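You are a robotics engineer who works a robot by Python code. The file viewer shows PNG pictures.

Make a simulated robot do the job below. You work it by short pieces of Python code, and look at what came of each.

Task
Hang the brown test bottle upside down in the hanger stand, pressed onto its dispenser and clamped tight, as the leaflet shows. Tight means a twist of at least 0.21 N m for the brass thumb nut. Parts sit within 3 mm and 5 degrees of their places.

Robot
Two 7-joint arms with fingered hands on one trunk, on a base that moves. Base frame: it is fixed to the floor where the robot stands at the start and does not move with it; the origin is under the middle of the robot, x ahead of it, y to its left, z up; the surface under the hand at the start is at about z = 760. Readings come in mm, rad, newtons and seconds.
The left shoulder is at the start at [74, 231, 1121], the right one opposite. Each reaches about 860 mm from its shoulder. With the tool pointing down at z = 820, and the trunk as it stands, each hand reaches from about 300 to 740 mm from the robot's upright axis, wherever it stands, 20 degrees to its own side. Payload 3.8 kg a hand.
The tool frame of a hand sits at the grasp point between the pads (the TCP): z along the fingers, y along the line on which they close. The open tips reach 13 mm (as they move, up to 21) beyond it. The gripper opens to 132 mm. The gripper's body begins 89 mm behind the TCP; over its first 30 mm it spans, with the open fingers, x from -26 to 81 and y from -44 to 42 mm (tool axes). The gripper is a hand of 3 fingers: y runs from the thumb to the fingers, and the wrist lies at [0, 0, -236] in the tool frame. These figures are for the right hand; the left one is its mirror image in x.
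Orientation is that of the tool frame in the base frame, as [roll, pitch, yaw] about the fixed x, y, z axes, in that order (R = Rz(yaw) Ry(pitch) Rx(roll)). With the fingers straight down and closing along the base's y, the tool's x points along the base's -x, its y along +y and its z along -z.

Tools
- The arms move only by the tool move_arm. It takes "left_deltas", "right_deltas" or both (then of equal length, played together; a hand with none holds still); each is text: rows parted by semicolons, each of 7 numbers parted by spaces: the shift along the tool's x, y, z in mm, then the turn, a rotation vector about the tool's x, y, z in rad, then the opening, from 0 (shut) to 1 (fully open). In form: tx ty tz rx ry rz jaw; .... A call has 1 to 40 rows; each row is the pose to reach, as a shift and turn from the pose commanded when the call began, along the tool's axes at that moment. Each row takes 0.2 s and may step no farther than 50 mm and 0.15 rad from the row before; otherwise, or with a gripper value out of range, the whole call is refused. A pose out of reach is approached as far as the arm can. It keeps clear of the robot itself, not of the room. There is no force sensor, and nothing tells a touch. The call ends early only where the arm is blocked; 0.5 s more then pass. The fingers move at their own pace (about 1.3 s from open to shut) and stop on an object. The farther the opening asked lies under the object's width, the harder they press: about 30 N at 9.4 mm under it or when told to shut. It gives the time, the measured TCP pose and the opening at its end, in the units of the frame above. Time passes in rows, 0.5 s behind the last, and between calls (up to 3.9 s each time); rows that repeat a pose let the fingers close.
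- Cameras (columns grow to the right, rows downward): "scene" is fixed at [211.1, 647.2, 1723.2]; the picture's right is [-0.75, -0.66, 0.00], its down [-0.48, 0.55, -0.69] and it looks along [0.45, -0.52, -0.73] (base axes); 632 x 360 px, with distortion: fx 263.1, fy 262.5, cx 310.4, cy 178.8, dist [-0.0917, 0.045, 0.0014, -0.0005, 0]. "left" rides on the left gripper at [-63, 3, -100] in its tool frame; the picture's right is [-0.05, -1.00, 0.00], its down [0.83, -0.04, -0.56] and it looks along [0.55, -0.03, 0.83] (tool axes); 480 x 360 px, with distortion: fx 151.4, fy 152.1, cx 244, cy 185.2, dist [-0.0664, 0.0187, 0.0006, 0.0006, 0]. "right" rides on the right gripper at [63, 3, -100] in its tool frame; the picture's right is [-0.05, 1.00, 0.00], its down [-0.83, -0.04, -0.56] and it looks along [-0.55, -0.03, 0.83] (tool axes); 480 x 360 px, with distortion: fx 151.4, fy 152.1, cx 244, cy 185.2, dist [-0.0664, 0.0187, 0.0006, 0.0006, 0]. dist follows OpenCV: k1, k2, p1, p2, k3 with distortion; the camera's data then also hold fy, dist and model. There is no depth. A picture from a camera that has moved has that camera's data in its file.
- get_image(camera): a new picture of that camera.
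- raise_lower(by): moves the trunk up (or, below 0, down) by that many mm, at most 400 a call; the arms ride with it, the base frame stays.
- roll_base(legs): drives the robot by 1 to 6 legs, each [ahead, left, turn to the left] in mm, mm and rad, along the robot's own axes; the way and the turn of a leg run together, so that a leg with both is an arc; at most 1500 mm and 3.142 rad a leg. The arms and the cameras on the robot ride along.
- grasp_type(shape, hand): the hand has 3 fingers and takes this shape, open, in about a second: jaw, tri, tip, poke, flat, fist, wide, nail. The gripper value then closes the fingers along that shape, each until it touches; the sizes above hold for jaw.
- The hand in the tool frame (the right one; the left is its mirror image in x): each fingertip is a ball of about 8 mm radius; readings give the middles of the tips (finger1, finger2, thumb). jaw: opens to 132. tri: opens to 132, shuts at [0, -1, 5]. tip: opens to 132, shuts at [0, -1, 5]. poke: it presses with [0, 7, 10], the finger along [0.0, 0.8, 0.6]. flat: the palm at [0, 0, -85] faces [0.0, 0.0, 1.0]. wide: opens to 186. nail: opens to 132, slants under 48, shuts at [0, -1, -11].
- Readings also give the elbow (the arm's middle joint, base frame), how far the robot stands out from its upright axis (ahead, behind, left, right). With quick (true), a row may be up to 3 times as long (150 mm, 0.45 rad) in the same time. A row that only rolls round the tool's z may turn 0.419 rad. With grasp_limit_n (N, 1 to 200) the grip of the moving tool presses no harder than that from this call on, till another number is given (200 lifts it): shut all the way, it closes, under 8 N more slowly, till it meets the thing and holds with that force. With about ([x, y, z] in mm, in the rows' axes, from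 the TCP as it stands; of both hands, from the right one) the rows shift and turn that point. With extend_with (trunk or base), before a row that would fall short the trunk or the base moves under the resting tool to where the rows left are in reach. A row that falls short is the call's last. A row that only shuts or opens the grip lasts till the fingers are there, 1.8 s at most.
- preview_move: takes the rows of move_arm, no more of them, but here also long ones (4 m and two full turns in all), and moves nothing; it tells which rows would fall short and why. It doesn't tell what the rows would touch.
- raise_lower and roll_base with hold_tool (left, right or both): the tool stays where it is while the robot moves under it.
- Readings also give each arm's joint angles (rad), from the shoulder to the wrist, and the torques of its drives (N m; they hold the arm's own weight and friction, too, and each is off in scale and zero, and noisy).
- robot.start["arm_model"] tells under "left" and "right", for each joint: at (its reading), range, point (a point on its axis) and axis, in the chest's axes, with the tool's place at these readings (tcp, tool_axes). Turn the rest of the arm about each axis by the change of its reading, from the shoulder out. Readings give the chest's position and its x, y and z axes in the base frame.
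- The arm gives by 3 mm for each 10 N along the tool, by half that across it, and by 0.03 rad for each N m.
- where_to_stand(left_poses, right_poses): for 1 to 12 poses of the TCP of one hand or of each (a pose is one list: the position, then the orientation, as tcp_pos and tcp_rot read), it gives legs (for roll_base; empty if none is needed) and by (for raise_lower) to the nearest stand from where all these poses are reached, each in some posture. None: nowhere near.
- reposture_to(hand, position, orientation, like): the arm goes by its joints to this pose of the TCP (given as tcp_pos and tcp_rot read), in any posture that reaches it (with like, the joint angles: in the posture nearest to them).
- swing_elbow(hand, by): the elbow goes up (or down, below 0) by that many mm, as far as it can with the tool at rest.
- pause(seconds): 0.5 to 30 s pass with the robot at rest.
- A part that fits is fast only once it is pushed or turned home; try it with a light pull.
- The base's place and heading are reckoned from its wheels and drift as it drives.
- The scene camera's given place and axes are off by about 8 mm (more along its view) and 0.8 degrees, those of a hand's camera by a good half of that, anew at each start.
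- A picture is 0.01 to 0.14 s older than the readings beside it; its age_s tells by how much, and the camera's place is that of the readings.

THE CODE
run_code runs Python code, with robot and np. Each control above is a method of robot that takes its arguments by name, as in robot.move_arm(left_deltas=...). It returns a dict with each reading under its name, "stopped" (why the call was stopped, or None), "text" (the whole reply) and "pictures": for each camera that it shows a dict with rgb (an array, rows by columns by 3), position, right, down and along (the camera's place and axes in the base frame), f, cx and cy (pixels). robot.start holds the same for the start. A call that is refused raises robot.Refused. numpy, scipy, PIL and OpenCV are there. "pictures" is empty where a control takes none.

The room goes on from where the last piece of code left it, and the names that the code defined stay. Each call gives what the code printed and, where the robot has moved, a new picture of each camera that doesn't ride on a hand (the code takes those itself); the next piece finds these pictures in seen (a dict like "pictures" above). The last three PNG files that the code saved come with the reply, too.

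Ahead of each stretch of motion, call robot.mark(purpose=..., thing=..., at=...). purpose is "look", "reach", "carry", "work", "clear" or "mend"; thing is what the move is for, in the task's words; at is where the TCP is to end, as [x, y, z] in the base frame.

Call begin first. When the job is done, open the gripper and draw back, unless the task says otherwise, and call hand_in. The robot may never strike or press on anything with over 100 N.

Request:
begin()

```text
The code runs in /workdir/runs/start0.
t: 0.0
left_tcp_pos: [311.3, 204.2, 1235.2]
left_tcp_rot: [-3.141, 0.0, 3.141]
left_grip_width: 132.0
left_shape: jaw
left_fingertips: [[-12.6, 75.2, 5.0], [12.2, 74.1, 4.4], [0.6, -74.6, 5.0]]
left_joint angles: [2.885, 1.401, -1.466, 1.838, -0.668, 2.011, -0.328]
left_joint torques: [7.8, -3.82, 2.75, -3.84, 0.03, -0.05, 0.01]
left_elbow: [206.0, 441.9, 1323.8]
right_tcp_pos: [469.7, -189.8, 1147.4]
right_tcp_rot: [-3.141, 0.0, 3.141]
right_grip_width: 132.1
right_shape: jaw
right_fingertips: [[11.7, 74.1, 4.8], [-11.8, 73.9, 4.7], [0.2, -75.3, 3.7]]
right_joint angles: [2.292, 1.182, -1.121, 1.588, -1.133, 2.011, 2.632]
right_joint torques: [12.74, 2.08, 6.08, -1.22, 0.07, 0.03, 0.03]
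right_elbow: [318.4, -408.4, 1246.1]
trunk travel left (down, up): [-396.0, 85.0]
robot x, y, heading: [1.4, -1.6, -0.0]
stands out: [520.0, 280.0, 509.0, 479.0]
chest position: [34.9, 0.1, 1096.1]
chest axes: [[0.9112, 0.0, -0.4119], [0.0, 1.0, 0.0], [0.4119, 0.0, 0.9112]]
at 0 s; pictures: scene
```

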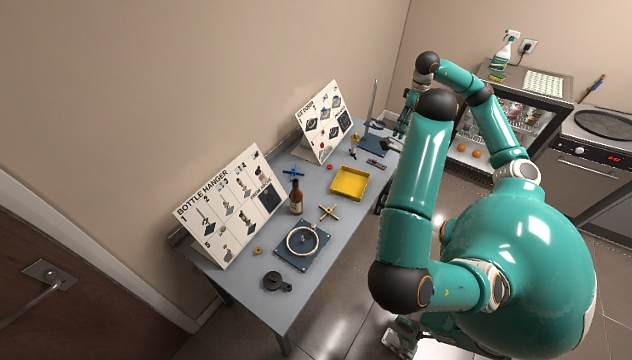

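```python
from PIL import Image
import cv2, json
print(robot.start.keys())
print(json.dumps(robot.start['arm_model'],default=str)[:3000])
def save(p,name,s=2):
    im=Image.fromarray(np.asarray(p['rgb']).astype(np.uint8))
    im=im.resize((int(im.width*s),int(im.height*s)),Image.LANCZOS); im.save(name)
P={}
for c in ['scene','left','right']:
    r=robot.get_image(camera=c)
    P[c]=r['pictures'][c]
    print(c,{k:v for k,v in P[c].items() if k!='rgb'})
    save(P[c],c+'0.png',3 if c!='scene' else 3)
```

```text
dict_keys(['stopped', 'text', 't', 'left_tcp_pos', 'left_tcp_rot', 'left_grip_width', 'left_shape', 'left_fingertips', 'left_joint angles', 'left_joint torques', 'left_elbow', 'right_tcp_pos', 'right_tcp_rot', 'right_grip_width', 'right_shape', 'right_fingertips', 'right_joint angles', 'right_joint torques', 'right_elbow', 'trunk travel left (down, up)', 'robot x, y, heading', 'stands out', 'chest position', 'chest axes', 'pictures', 'arm_model'])
{"left": {"at": [2.88433, 1.40167, -1.4666, 1.83713, -0.66829, 2.00992, -0.32777], "range": [[-1.15192, 2.96706], [-0.40143, 2.56563], [-2.56563, 2.56563], [0.03491, 2.51327], [-2.86234, 2.86234], [-2.00713, 2.00713], [-3.00197, 3.00197]], "point": [[20.0, 173.9, 0.0], [25.2, 231.0, 38.3], [36.3, 301.0, 104.2], [66.0, 443.7, 279.0], [78.9, 377.3, 352.4], [97.2, 203.9, 455.1], [119.8, 203.9, 405.0]], "axis": [[0.0, -0.9553, -0.2955], [-0.9671, -0.0752, 0.2431], [-0.115, -0.7229, -0.6813], [0.9854, 0.0034, -0.17], [-0.0905, 0.8569, -0.5076], [0.8627, 0.3221, 0.3899], [-0.4119, 0.0001, 0.9112]], "slides": [false, false, false, false, false, false, false], "tcp": [194.5, 203.9, 239.7], "tool_axes": [[-0.9112, -0.0001, -0.4119], [0.0, 1.0, -0.0001], [0.4119, -0.0001, -0.9112]]}, "right": {"at": [2.29092, 1.18141, -1.12068, 1.5886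, -1.13272, 2.00992, 2.63265], "range": [[-1.15192, 2.96706], [-0.40143, 2.56563], [-2.56563, 2.56563], [0.03491, 2.51327], [-2.86234, 2.86234], [-2.00713, 2.00713], [-3.00197, 3.00197]], "point": [[20.0, -173.9, 0.0], [35.3, -232.9, 32.3], [81.6, -292.2, 93.2], [196.5, -407.6, 252.2], [232.3, -350.1, 325.4], [278.2, -190.2, 440.6], [300.9, -190.1, 390.5]], "axis": [[0.0, -0.9553, 0.2955], [0.6595, -0.2221, -0.7182], [0.4782, -0.6132, 0.6288], [-0.8461, -0.1297, 0.5169], [0.2269, 0.79, 0.5696], [-0.7957, 0.4876, -0.3594], [0.4119, 0.0006, -0.9112]], "slides": [false, false, false, false, false, false, false], "tcp": [375.6, -190.0, 225.3], "tool_axes": [[-0.9112, 0.0005, -0.4119], [0.0002, 1.0, 0.0007], [0.4119, 0.0006, -0.9112]]}}
scene {'position': array([ 211.1,  647.2, 1723.2]), 'right': array([-0.7528, -0.6582,  0.    ]), 'down': array([-0.478 ,  0.5467, -0.6875]), 'along': array([ 0.4525, -0.5175, -0.7262]), 'f': 263.1, 'cx': 310.4, 'cy': 178.8, 'fy': 262.5, 'dist': array([-0.0917,  0.045 ,  0.0014, -0.0005,  0.    ]), 'model': 'radial', 'age_s': 0.033}
left {'position': array([ 374.9,  207.5, 1336.7]), 'right': array([ 5.170e-02, -9.986e-01,  9.000e-04]), 'down': array([-0.8306, -0.0425,  0.5552]), 'along': array([-0.5544, -0.0294, -0.8317]), 'f': 151.4, 'cx': 244.0, 'cy': 185.2, 'fy': 152.1, 'dist': array([-0.0664,  0.0187,  0.0006,  0.0006,  0.    ]), 'model': 'radial', 'age_s': 0.026}
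right {'position': array([ 407.9, -186. , 1248.4]), 'right': array([5.230e-02, 9.986e-01, 2.000e-04]), 'down': array([ 0.8311, -0.0436,  0.5545]), 'along': array([ 0.5537, -0.0288, -0.8321]), 'f': 151.4, 'cx': 244.0, 'cy': 185.2, 'fy': 152.1, 'dist': array([-0.0664,  0.0187,  0.0006,  0.0006,  0.    ]), 'model': 'radial', 'age_s': 0.027}
at 0 s; pictures: scene0.png, left0.png, right0.png
```

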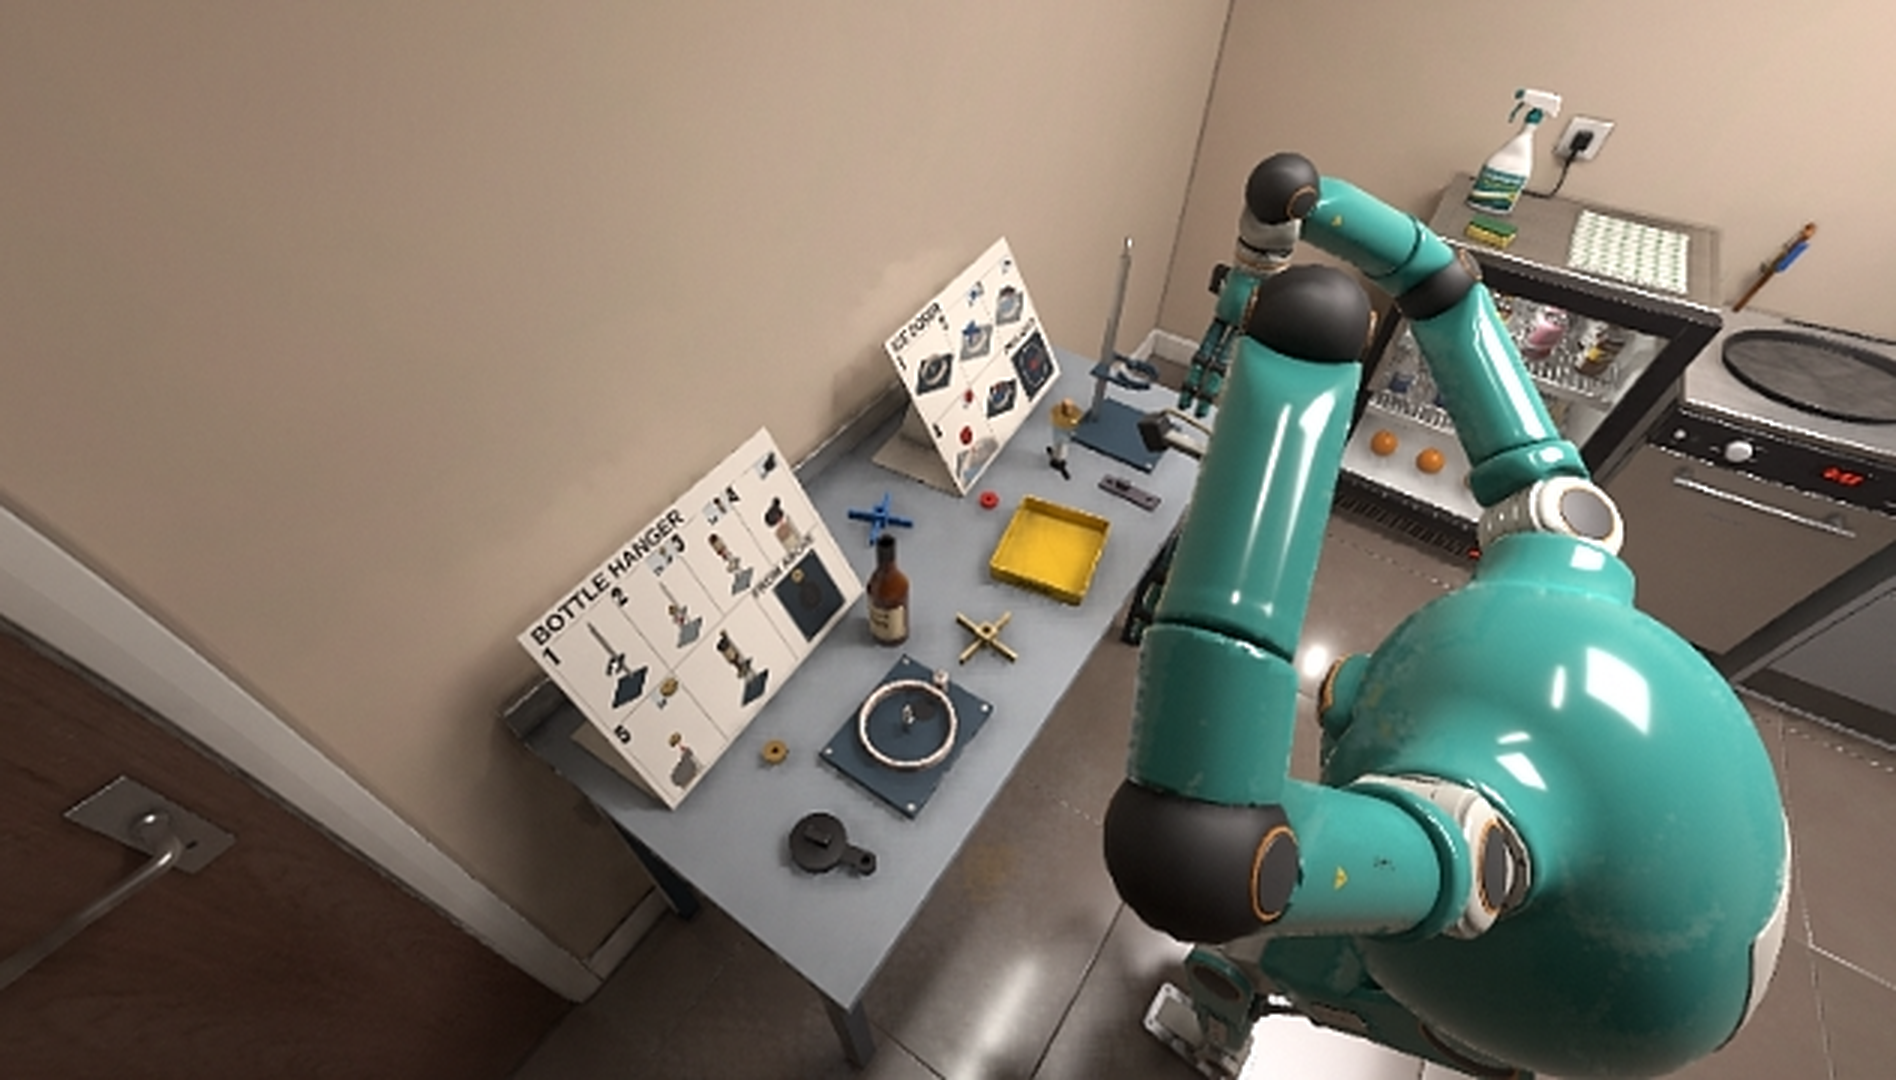

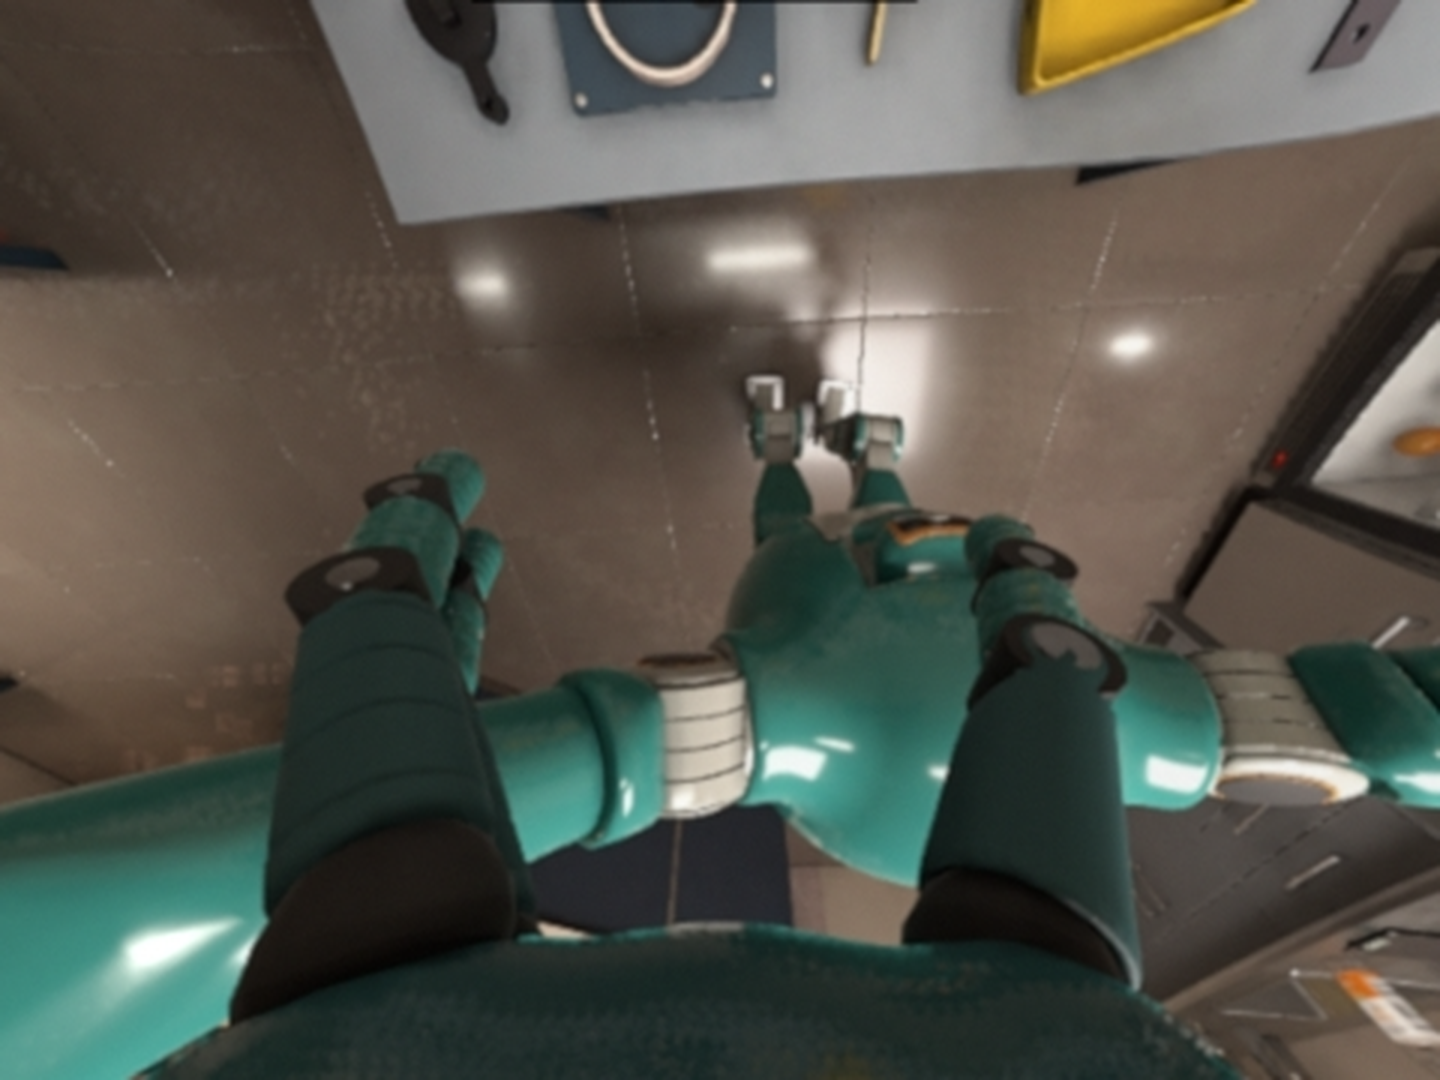

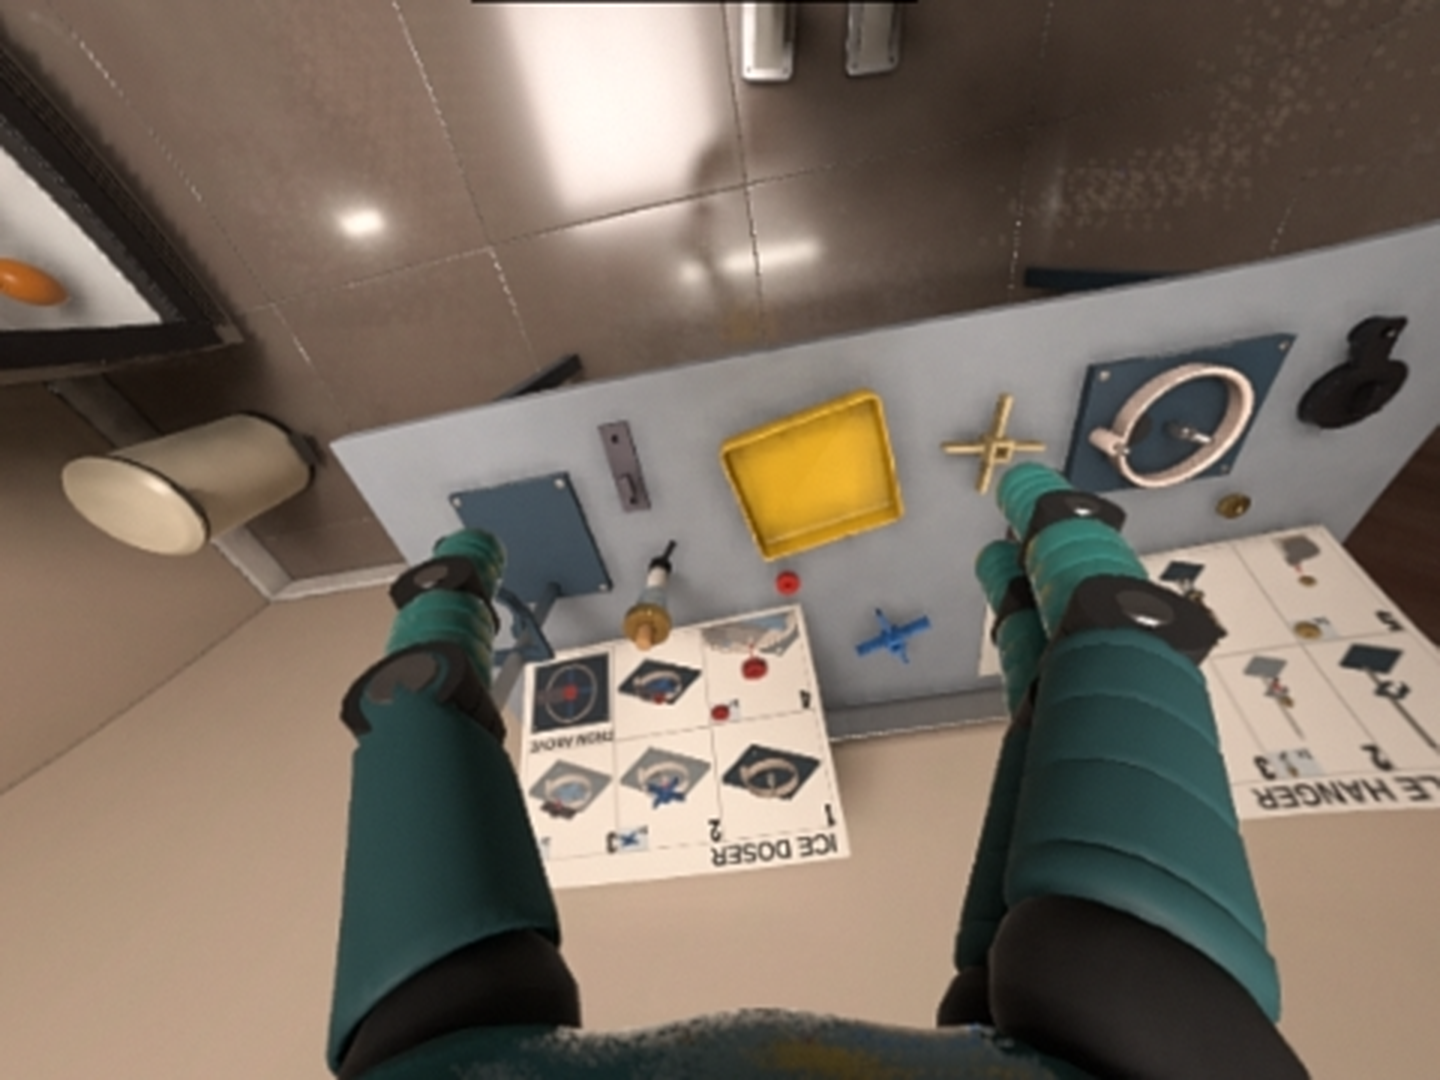

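```python
from scipy.spatial.transform import Rotation as Rot
np.set_printoptions(precision=2,suppress=True,linewidth=160)
def Kof(p): return np.array([[p['f'],0,p['cx']],[0,p.get('fy',p['f']),p['cy']],[0,0,1.]])
def Rc(p):
    M=np.array([p['right'],p['down'],p['along']],float).T
    U,_,Vt=np.linalg.svd(M); return U@Vt
def ray(p,u,v):
    n=cv2.undistortPointsIter(np.array([[[u,v]]],float),Kof(p),np.array(p['dist'],float),None,None,(cv2.TERM_CRITERIA_COUNT|cv2.TERM_CRITERIA_EPS,100,1e-9))[0,0]
    d=Rc(p)@np.array([n[0],n[1],1.]); return np.array(p['position'],float),d/np.linalg.norm(d)
def onz(p,u,v,z=760):
    o,d=ray(p,u,v); return o+d*(z-o[2])/d[2]
def proj(p,X):
    X=np.atleast_2d(np.array(X,float)); c=(X-p['position'])@Rc(p)
    uv,_=cv2.projectPoints(c,np.zeros(3),np.zeros(3),Kof(p),np.array(p['dist'],float)); return uv[:,0,:].squeeze()
def tri(obs):
    A=np.zeros((3,3));b=np.zeros(3);rs=[]
    for p,u,v in obs:
        o,d=ray(p,u,v);M=np.eye(3)-np.outer(d,d);A+=M;b+=M@o;rs.append((o,M))
    X=np.linalg.solve(A,b); return X,[float(np.linalg.norm(M@(X-o))) for o,M in rs]
def crop(p,box,name,s=8,grid=True,rot=0):
    a=np.asarray(p['rgb']).astype(np.uint8); x0,y0,x1,y1=box
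    im=cv2.resize(a[y0:y1,x0:x1],None,fx=s,fy=s,interpolation=cv2.INTER_CUBIC)
    if grid:
        for x in range((x0+9)//10*10,x1,10):
            X=int((x-x0+.5)*s); cv2.line(im,(X,0),(X,8),(255,255,0),1); cv2.putText(im,str(x),(X-12,20),0,.35,(255,255,0),1)
        for y in range((y0+9)//10*10,y1,10):
            Y=int((y-y0+.5)*s); cv2.line(im,(0,Y),(8,Y),(255,255,0),1); cv2.putText(im,str(y),(10,Y+4),0,.35,(255,255,0),1)
    if rot: im=np.rot90(im,rot).copy()
    Image.fromarray(im).save(name)
def avg(cam,n=6):
    ps=[robot.get_image(camera=cam)['pictures'][cam] for i in range(n)]
    p=dict(ps[-1]); p['rgb']=np.mean([np.asarray(q['rgb'],float) for q in ps],0); return p
S0=avg('scene',8); R0=avg('right',6); L0=avg('left',3)
crop(S0,(165,130,305,280),'a.png',9)
crop(S0,(325,70,410,180),'b.png',11)
crop(S0,(240,155,350,300),'c.png',9)
```

```text
at 0 s; pictures: a.png, b.png, c.png
```

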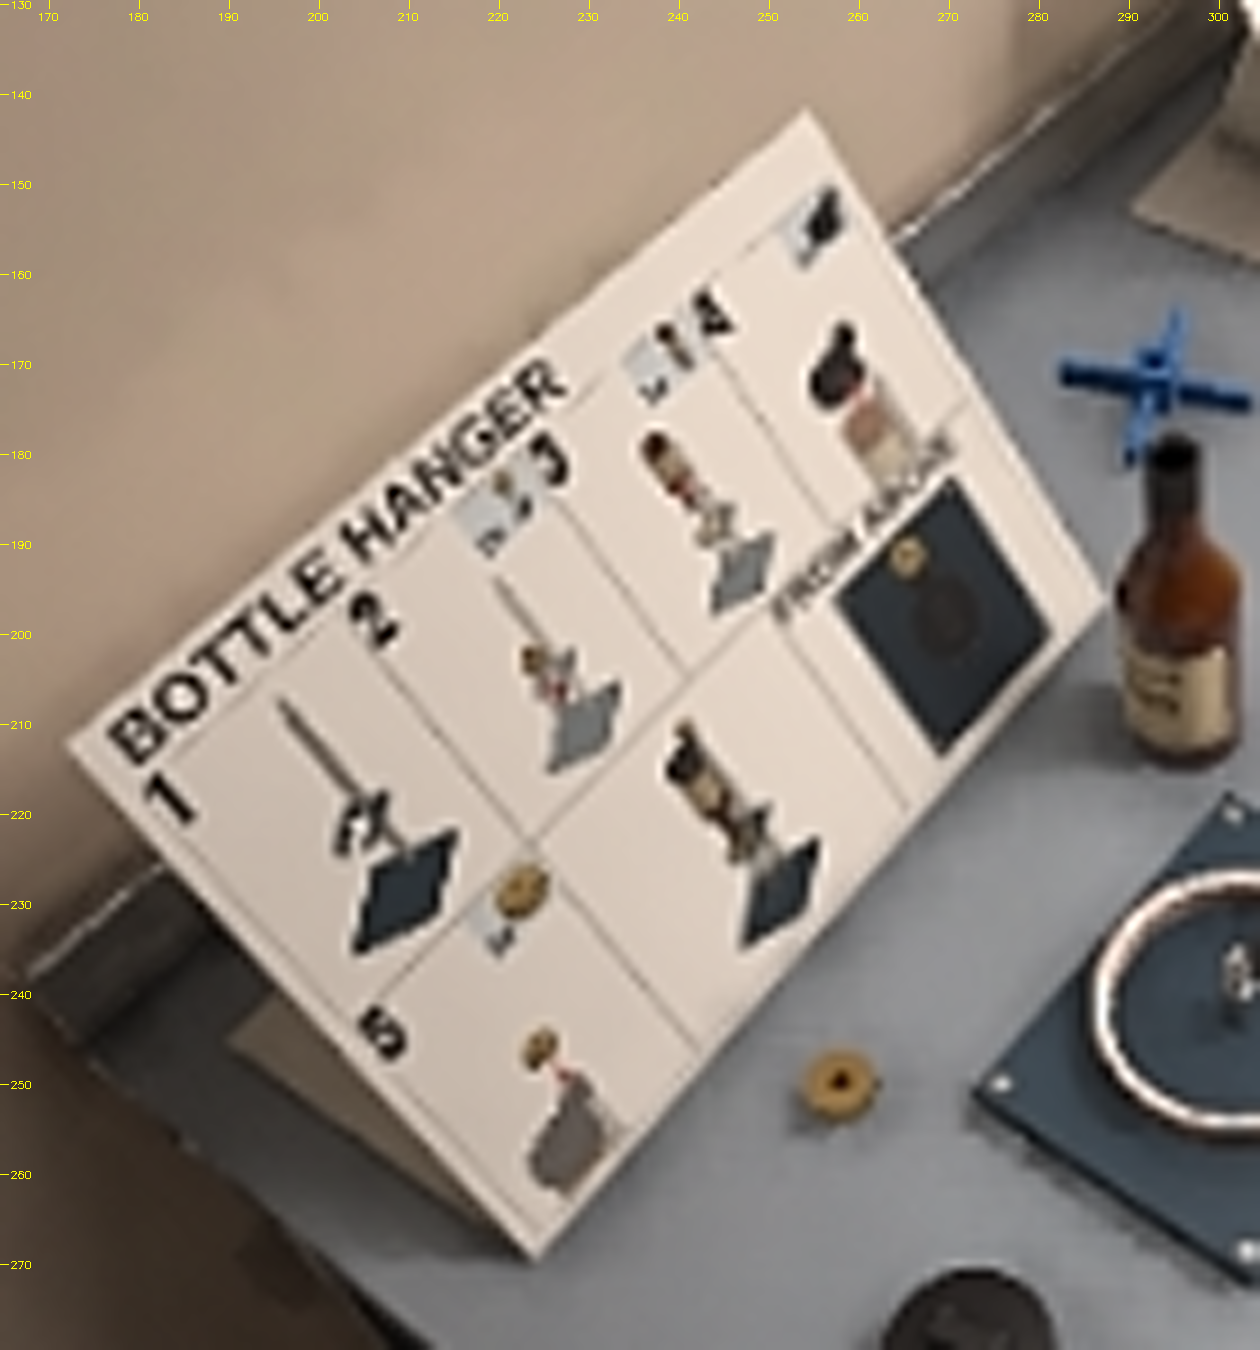

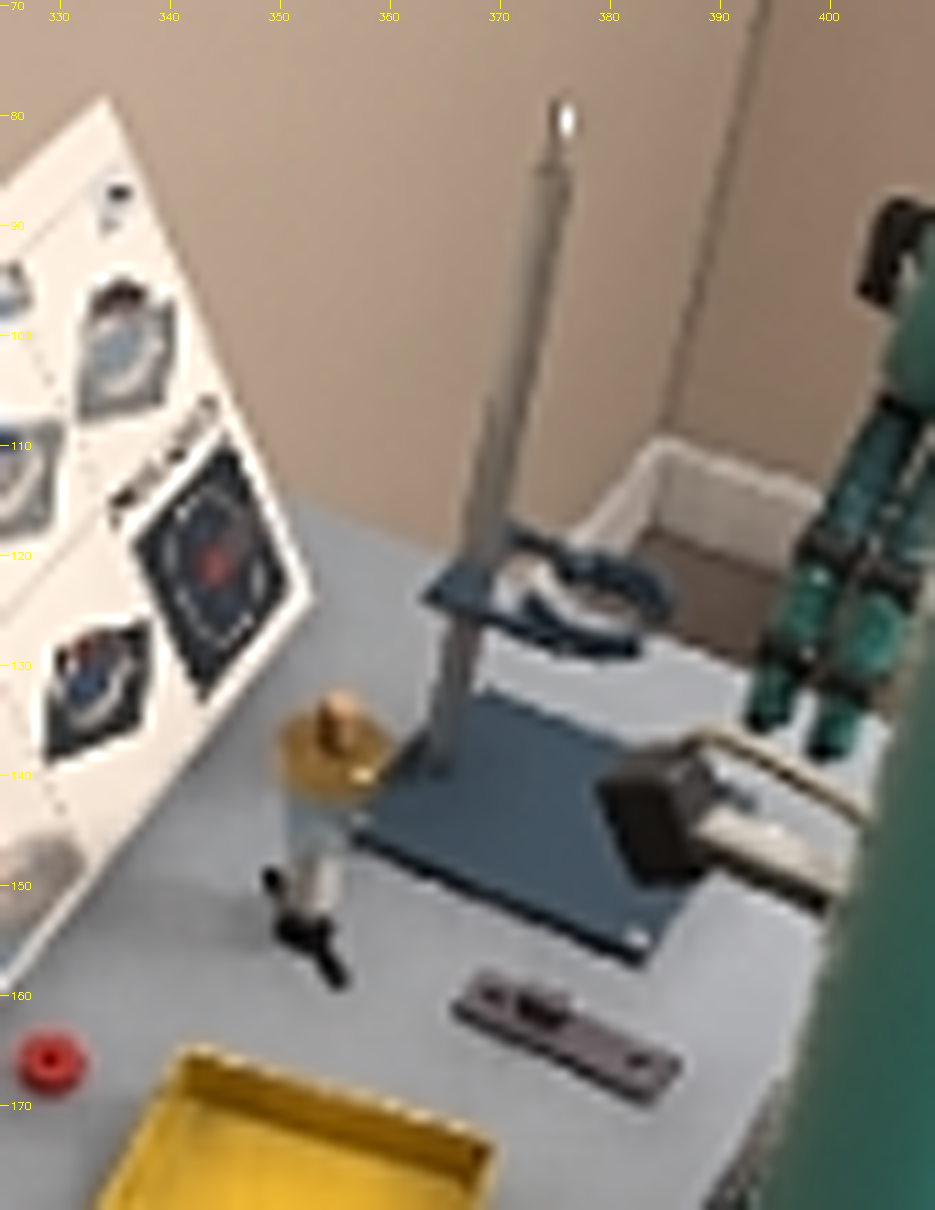

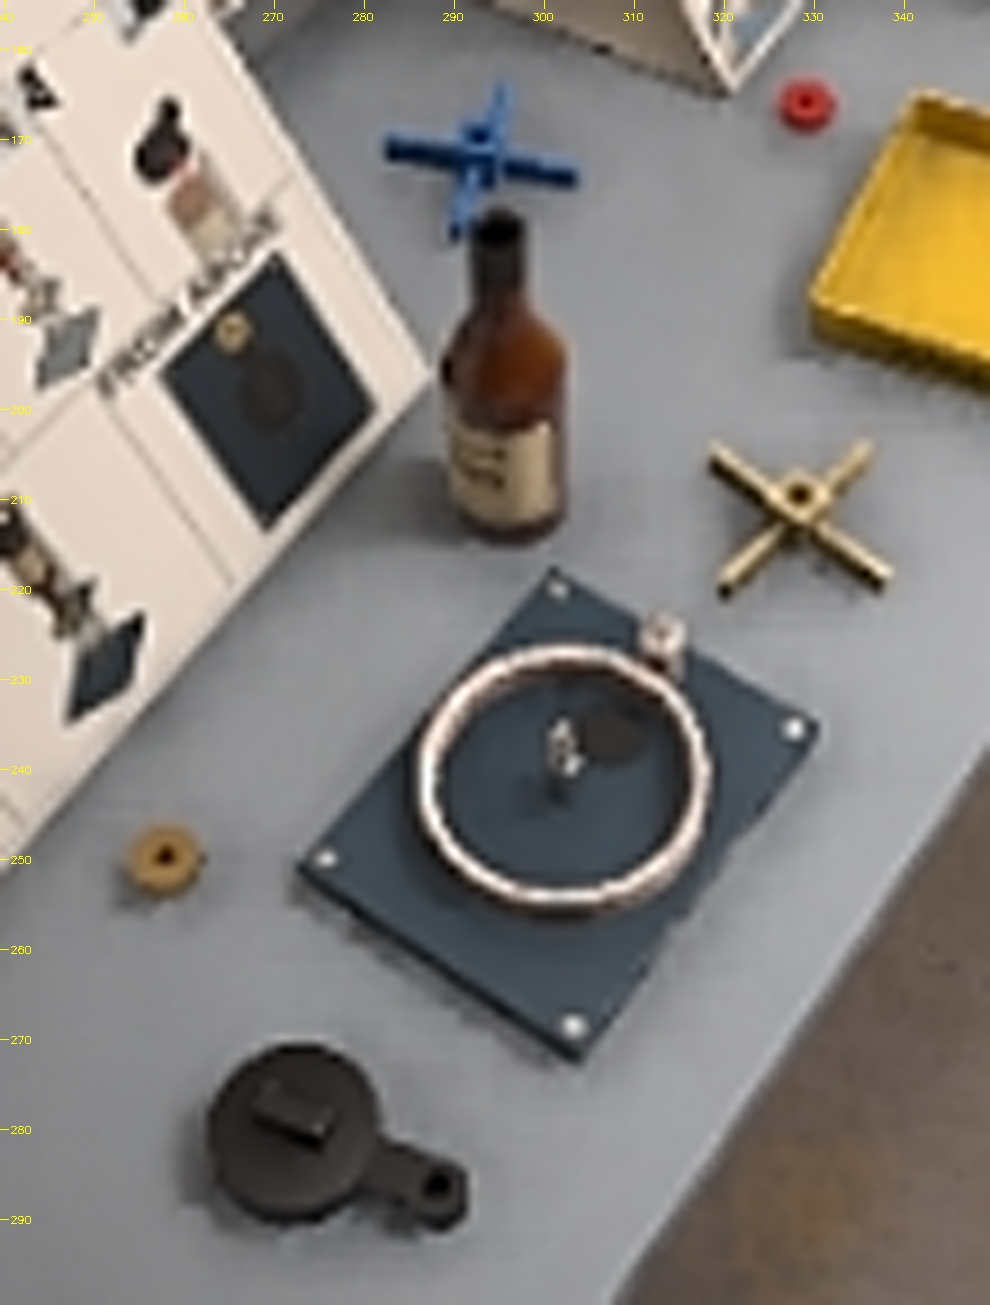

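```python
pts=dict(nut=(257.8,250,772),cap=(272.5,280,785),caphole=(288,286.3,785),bottle=(296,211,760),disp=(352.5,154.5,765),standpost=(364.5,139.5,768),standc1=(382.7,157,765),standc2=(356.5,145.5,765),standc3=(369,132,765),leaf1=(224,269.5,760),leaf2=(287.5,196.5,760),leafB=(321,165,760),leafB2=(353,124,760),tablec=(283.5,336,760))
for k,v in pts.items(): print(k,onz(S0,*v))
# right
crop(R0,(135,135,275,270),'a.png',9,rot=0)
crop(R0,(370,90,480,280),'b.png',7)
src=np.float32([[172,212],[254,141.5],[287.5,196.5],[224,269.5]])
H=cv2.getPerspectiveTransform(src,np.float32([[0,0],[1400,0],[1400,900],[0,900]]))
Image.fromarray(cv2.warpPerspective(S0['rgb'].astype(np.uint8),H,(1400,900),flags=cv2.INTER_CUBIC)).save('c.png')
```

```text
nut [703.83 402.46 772.  ]
cap [565.48 450.99 785.  ]
caphole [507.05 430.25 785.  ]
bottle [728.06 154.87 760.  ]
disp [ 755.15 -328.01  765.  ]
standpost [ 776.9 -482.4  768. ]
standc1 [ 618.18 -421.54  765.  ]
standc2 [ 782.72 -407.98  765.  ]
standc3 [ 798.55 -567.19  765.  ]
leaf1 [744.68 542.28 760.  ]
leaf2 [816.81 119.44 760.  ]
leafB [ 835.49 -152.4   760.  ]
leafB2 [ 923.69 -578.13  760.  ]
tablec [410.23 553.05 760.  ]
at 0 s; pictures: a.png, b.png, c.png
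```

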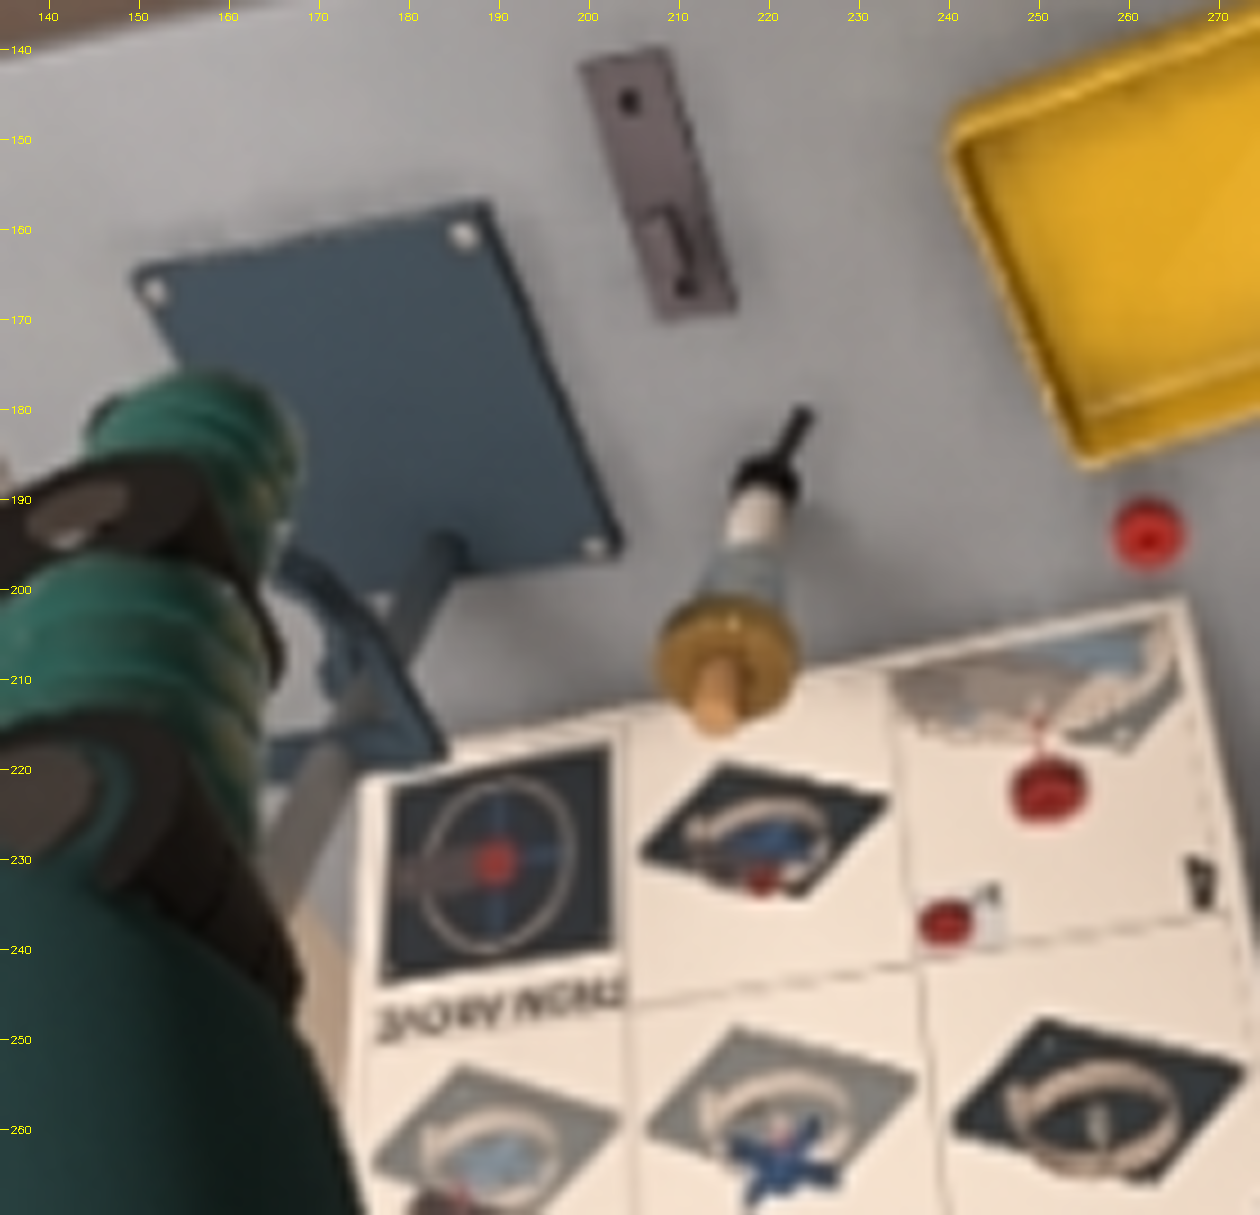

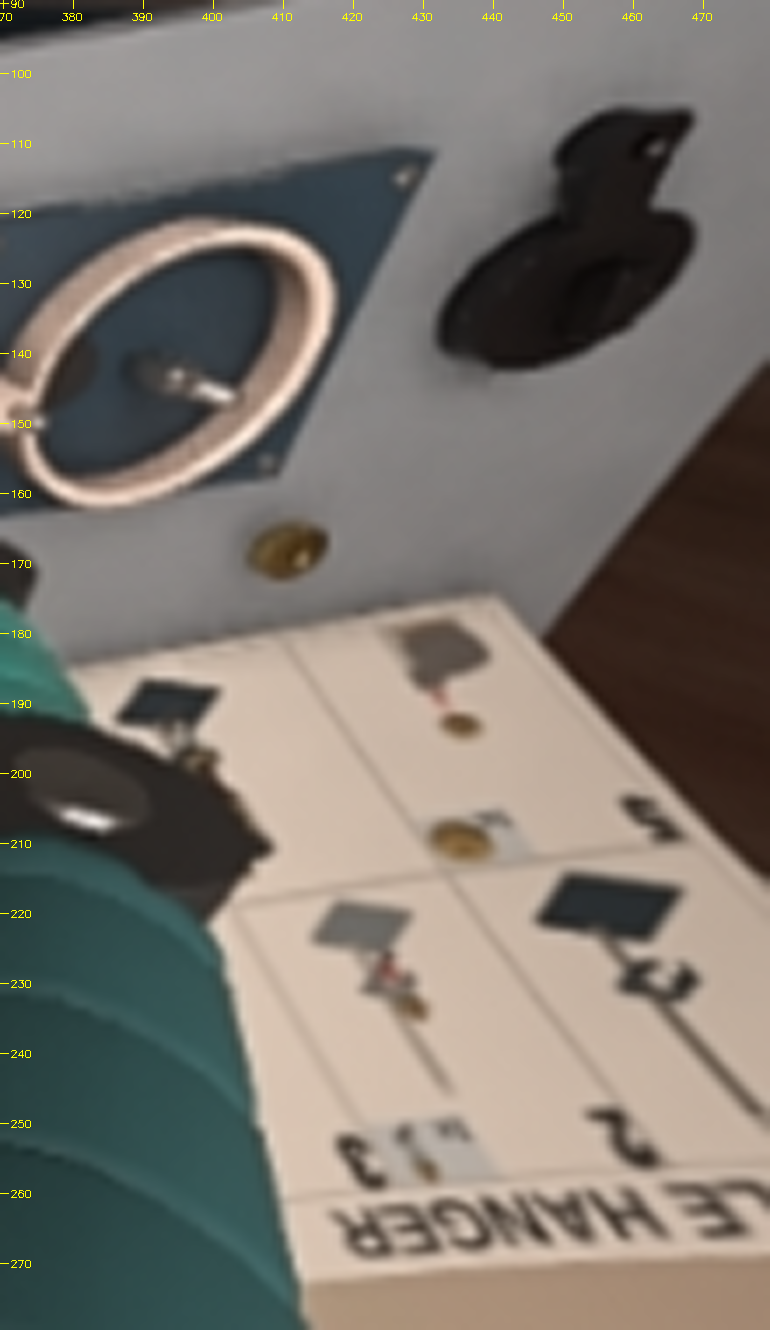

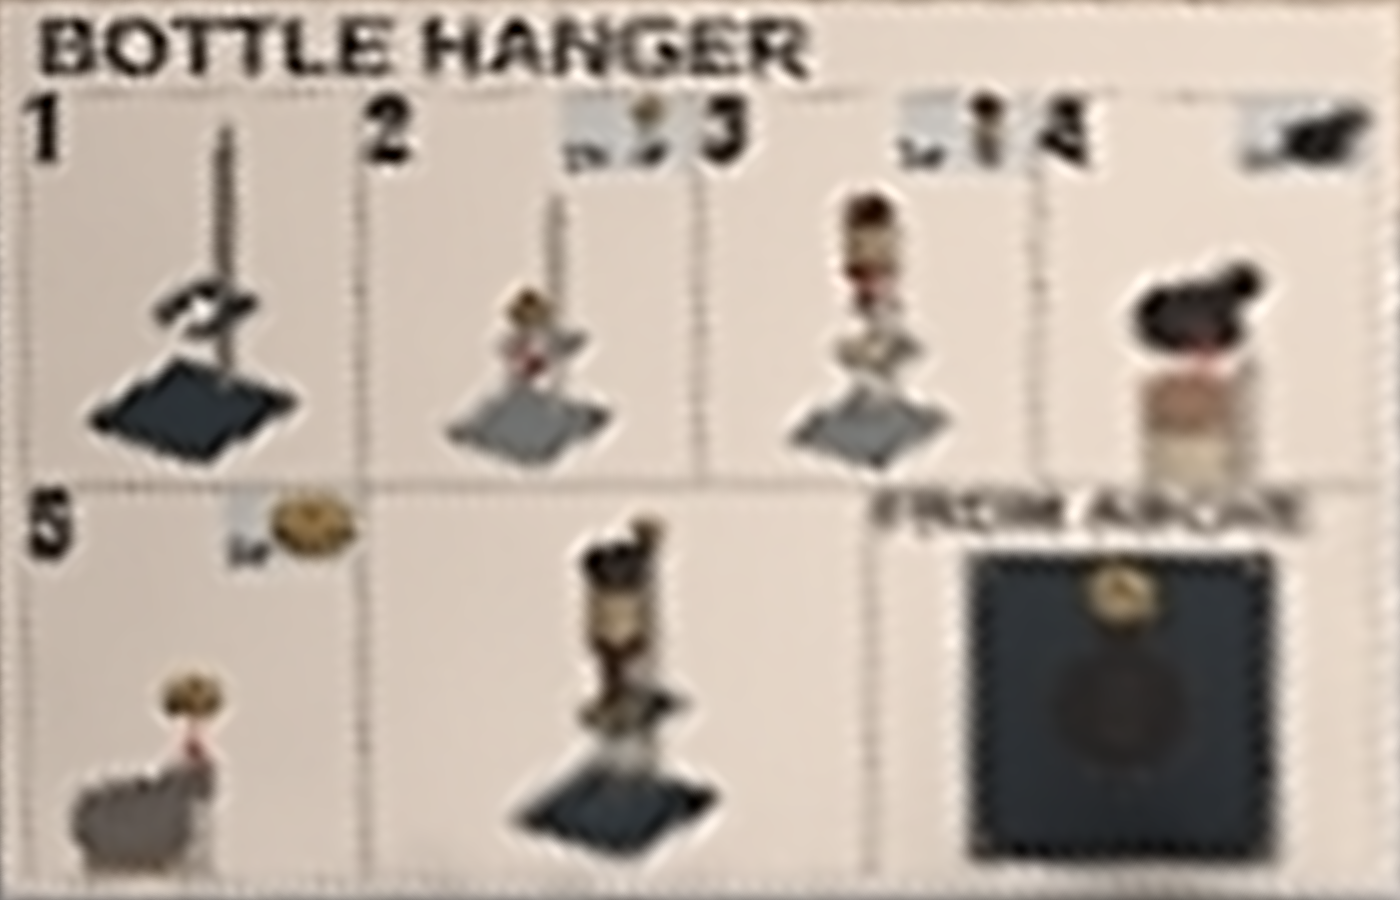

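```python
def T(a,b): 
    X,e=tri([(S0,*a),(R0,*b)]); return X,np.round(e,1)
print('corktip',T((355.5,133),(214.2,214)))
print('collar',T((355,137.5),(215.5,207.5)))
print('lever',T((355.5,158.7),(224,180.5)))
print('bolt',T((382.5,154.8),(186,160.5)))
print('postfoot',T((364.5,139.5),(184.3,195.5)))
print('rednut',T((329.2,166),(262.3,194.5)))
print('plate hole',T((382.6,165.8),(204.5,145.6)))
print('nut',T((258,249.6),(411,168.3)))
print('caphole',T((288.2,286.2),(463,109)))
print('bolt ice',T((303.4,268.6),(427.3,114.9)))
print('bolt ice2',T((275.9,249.9),(407.6,155.7)))
print('fork corner',T((363,123.8),(184,218.5)))
def onvert(p,u,v,xy):
    o,d=ray(p,u,v); t=np.dot(np.array(xy)-o[:2],d[:2])/np.dot(d[:2],d[:2]); return o+t*d
print('post top',onvert(S0,376,78.5,(777,-482)),onvert(S0,375,85,(777,-482)))
print('bottle top',onvert(S0,295,180,(728,155)))
for uv in [(289,205),(302.5,205),(292,184),(298,184),(295,190),(295.3,195)]: print(onvert(S0,*uv,(728,155)))
```

```text
corktip (array([ 731.47, -294.25,  929.05]), array([11.3, 11.3]))
collar (array([ 729.62, -293.71,  902.55]), array([11.3, 11.3]))
lever (array([ 695.48, -272.45,  797.19]), array([9.2, 9.2]))
bolt (array([ 601.01, -379.52,  813.51]), array([5.7, 5.7]))
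postfoot (array([ 745.04, -428.96,  807.04]), array([7.8, 7.8]))
rednut (array([ 763.72, -136.24,  798.6 ]), array([9.3, 9.3]))
plate hole (array([ 559.01, -312.15,  808.7 ]), array([6.3, 6.3]))
nut (array([685.2 , 406.2 , 786.95]), array([10.3, 10.3]))
caphole (array([495.88, 430.78, 791.22]), array([8.5, 8.5]))
bolt ice (array([502.48, 345.77, 789.8 ]), array([6.4, 6.4]))
bolt ice2 (array([631.81, 360.88, 790.28]), array([8.8, 8.8]))
fork corner (array([ 754.26, -397.42,  920.37]), array([10.9, 10.9]))
post top [ 774.34 -483.32 1146.39] [ 773.66 -483.66 1112.24]
bottle top [725.01 151.9  965.08]
[746.95 176.58 809.29]
[706.13 133.91 802.57]
[733.91 161.36 942.94]
[717.19 144.13 940.77]
[726.79 153.74 905.  ]
[726.87 153.82 872.89]
at 0 s; pictures: none, as the robot has not moved
```

```python
for nm,p,uv,z in [('tbl R corner',R0,(111,147),760),('tbl edge',R0,(300,110),760),('tbl edge',R0,(470,76),760),('tbl L corner',L0,(133,74),760),('tbl edge L',L0,(300,57.5),760),
 ('foot',R0,(255,27),20),('foot',R0,(290,24),20),('footL',L0,(255,126),20),('footL',L0,(278,128),20),('fridge corner',R0,(78,113),0),('fridge',S0,(445,176),0),('fridge2',S0,(500,195),0),('dish',S0,(567,235),0),('leg',S0,(288,353),0),('leg2',S0,(376,213),0),('legR',R0,(193,122),0),('legR2',R0,(342,91),0),
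 ('disp base',R0,(219.5,188),765),('standc',R0,(188.5,157),766),('standc',R0,(149,165),766),('standc',R0,(203.5,195.5),766),('post',R0,(184.3,195.5),766),('nut',R0,(411,168.3),772),('cap',R0,(463,109),785),('cap',L0,(164,35),785)]:
    print(nm,onz(p,*uv,z))
crop(S0,(360,180,632,360),'a.png',5)
crop(L0,(200,100,340,260),'b.png',6)
```

```text
tbl R corner [ 550.67 -654.1   760.  ]
tbl edge [474.8  -23.04 760.  ]
tbl edge [414.11 419.67 760.  ]
tbl L corner [397.04 563.31 760.  ]
tbl edge L [460.99  42.12 760.  ]
foot [ 103.9  -104.98   20.  ]
foot [100.73 101.8   20.  ]
footL [94.26 99.74 20.  ]
footL [ 89.3  -95.77  20.  ]
fridge corner [  488.56 -1501.75     0.  ]
fridge [  364.35 -1435.29     0.  ]
fridge2 [ -106.66 -1538.19     0.  ]
dish [ -621.2  -1448.23     0.  ]
leg [486.58 523.91   0.  ]
leg2 [ 635.   -642.93    0.  ]
legR [ 622.69 -599.44    0.  ]
legR2 [460.65 521.18   0.  ]
disp base [ 737.56 -298.65  765.  ]
standc [ 602.84 -387.5   766.  ]
standc [ 623.83 -540.13  766.  ]
standc [ 769.89 -368.38  766.  ]
post [ 766.01 -447.11  766.  ]
nut [681.92 419.42 772.  ]
cap [488.38 435.16 785.  ]
cap [487.37 432.29 785.  ]
at 0 s; pictures: a.png, b.png
```

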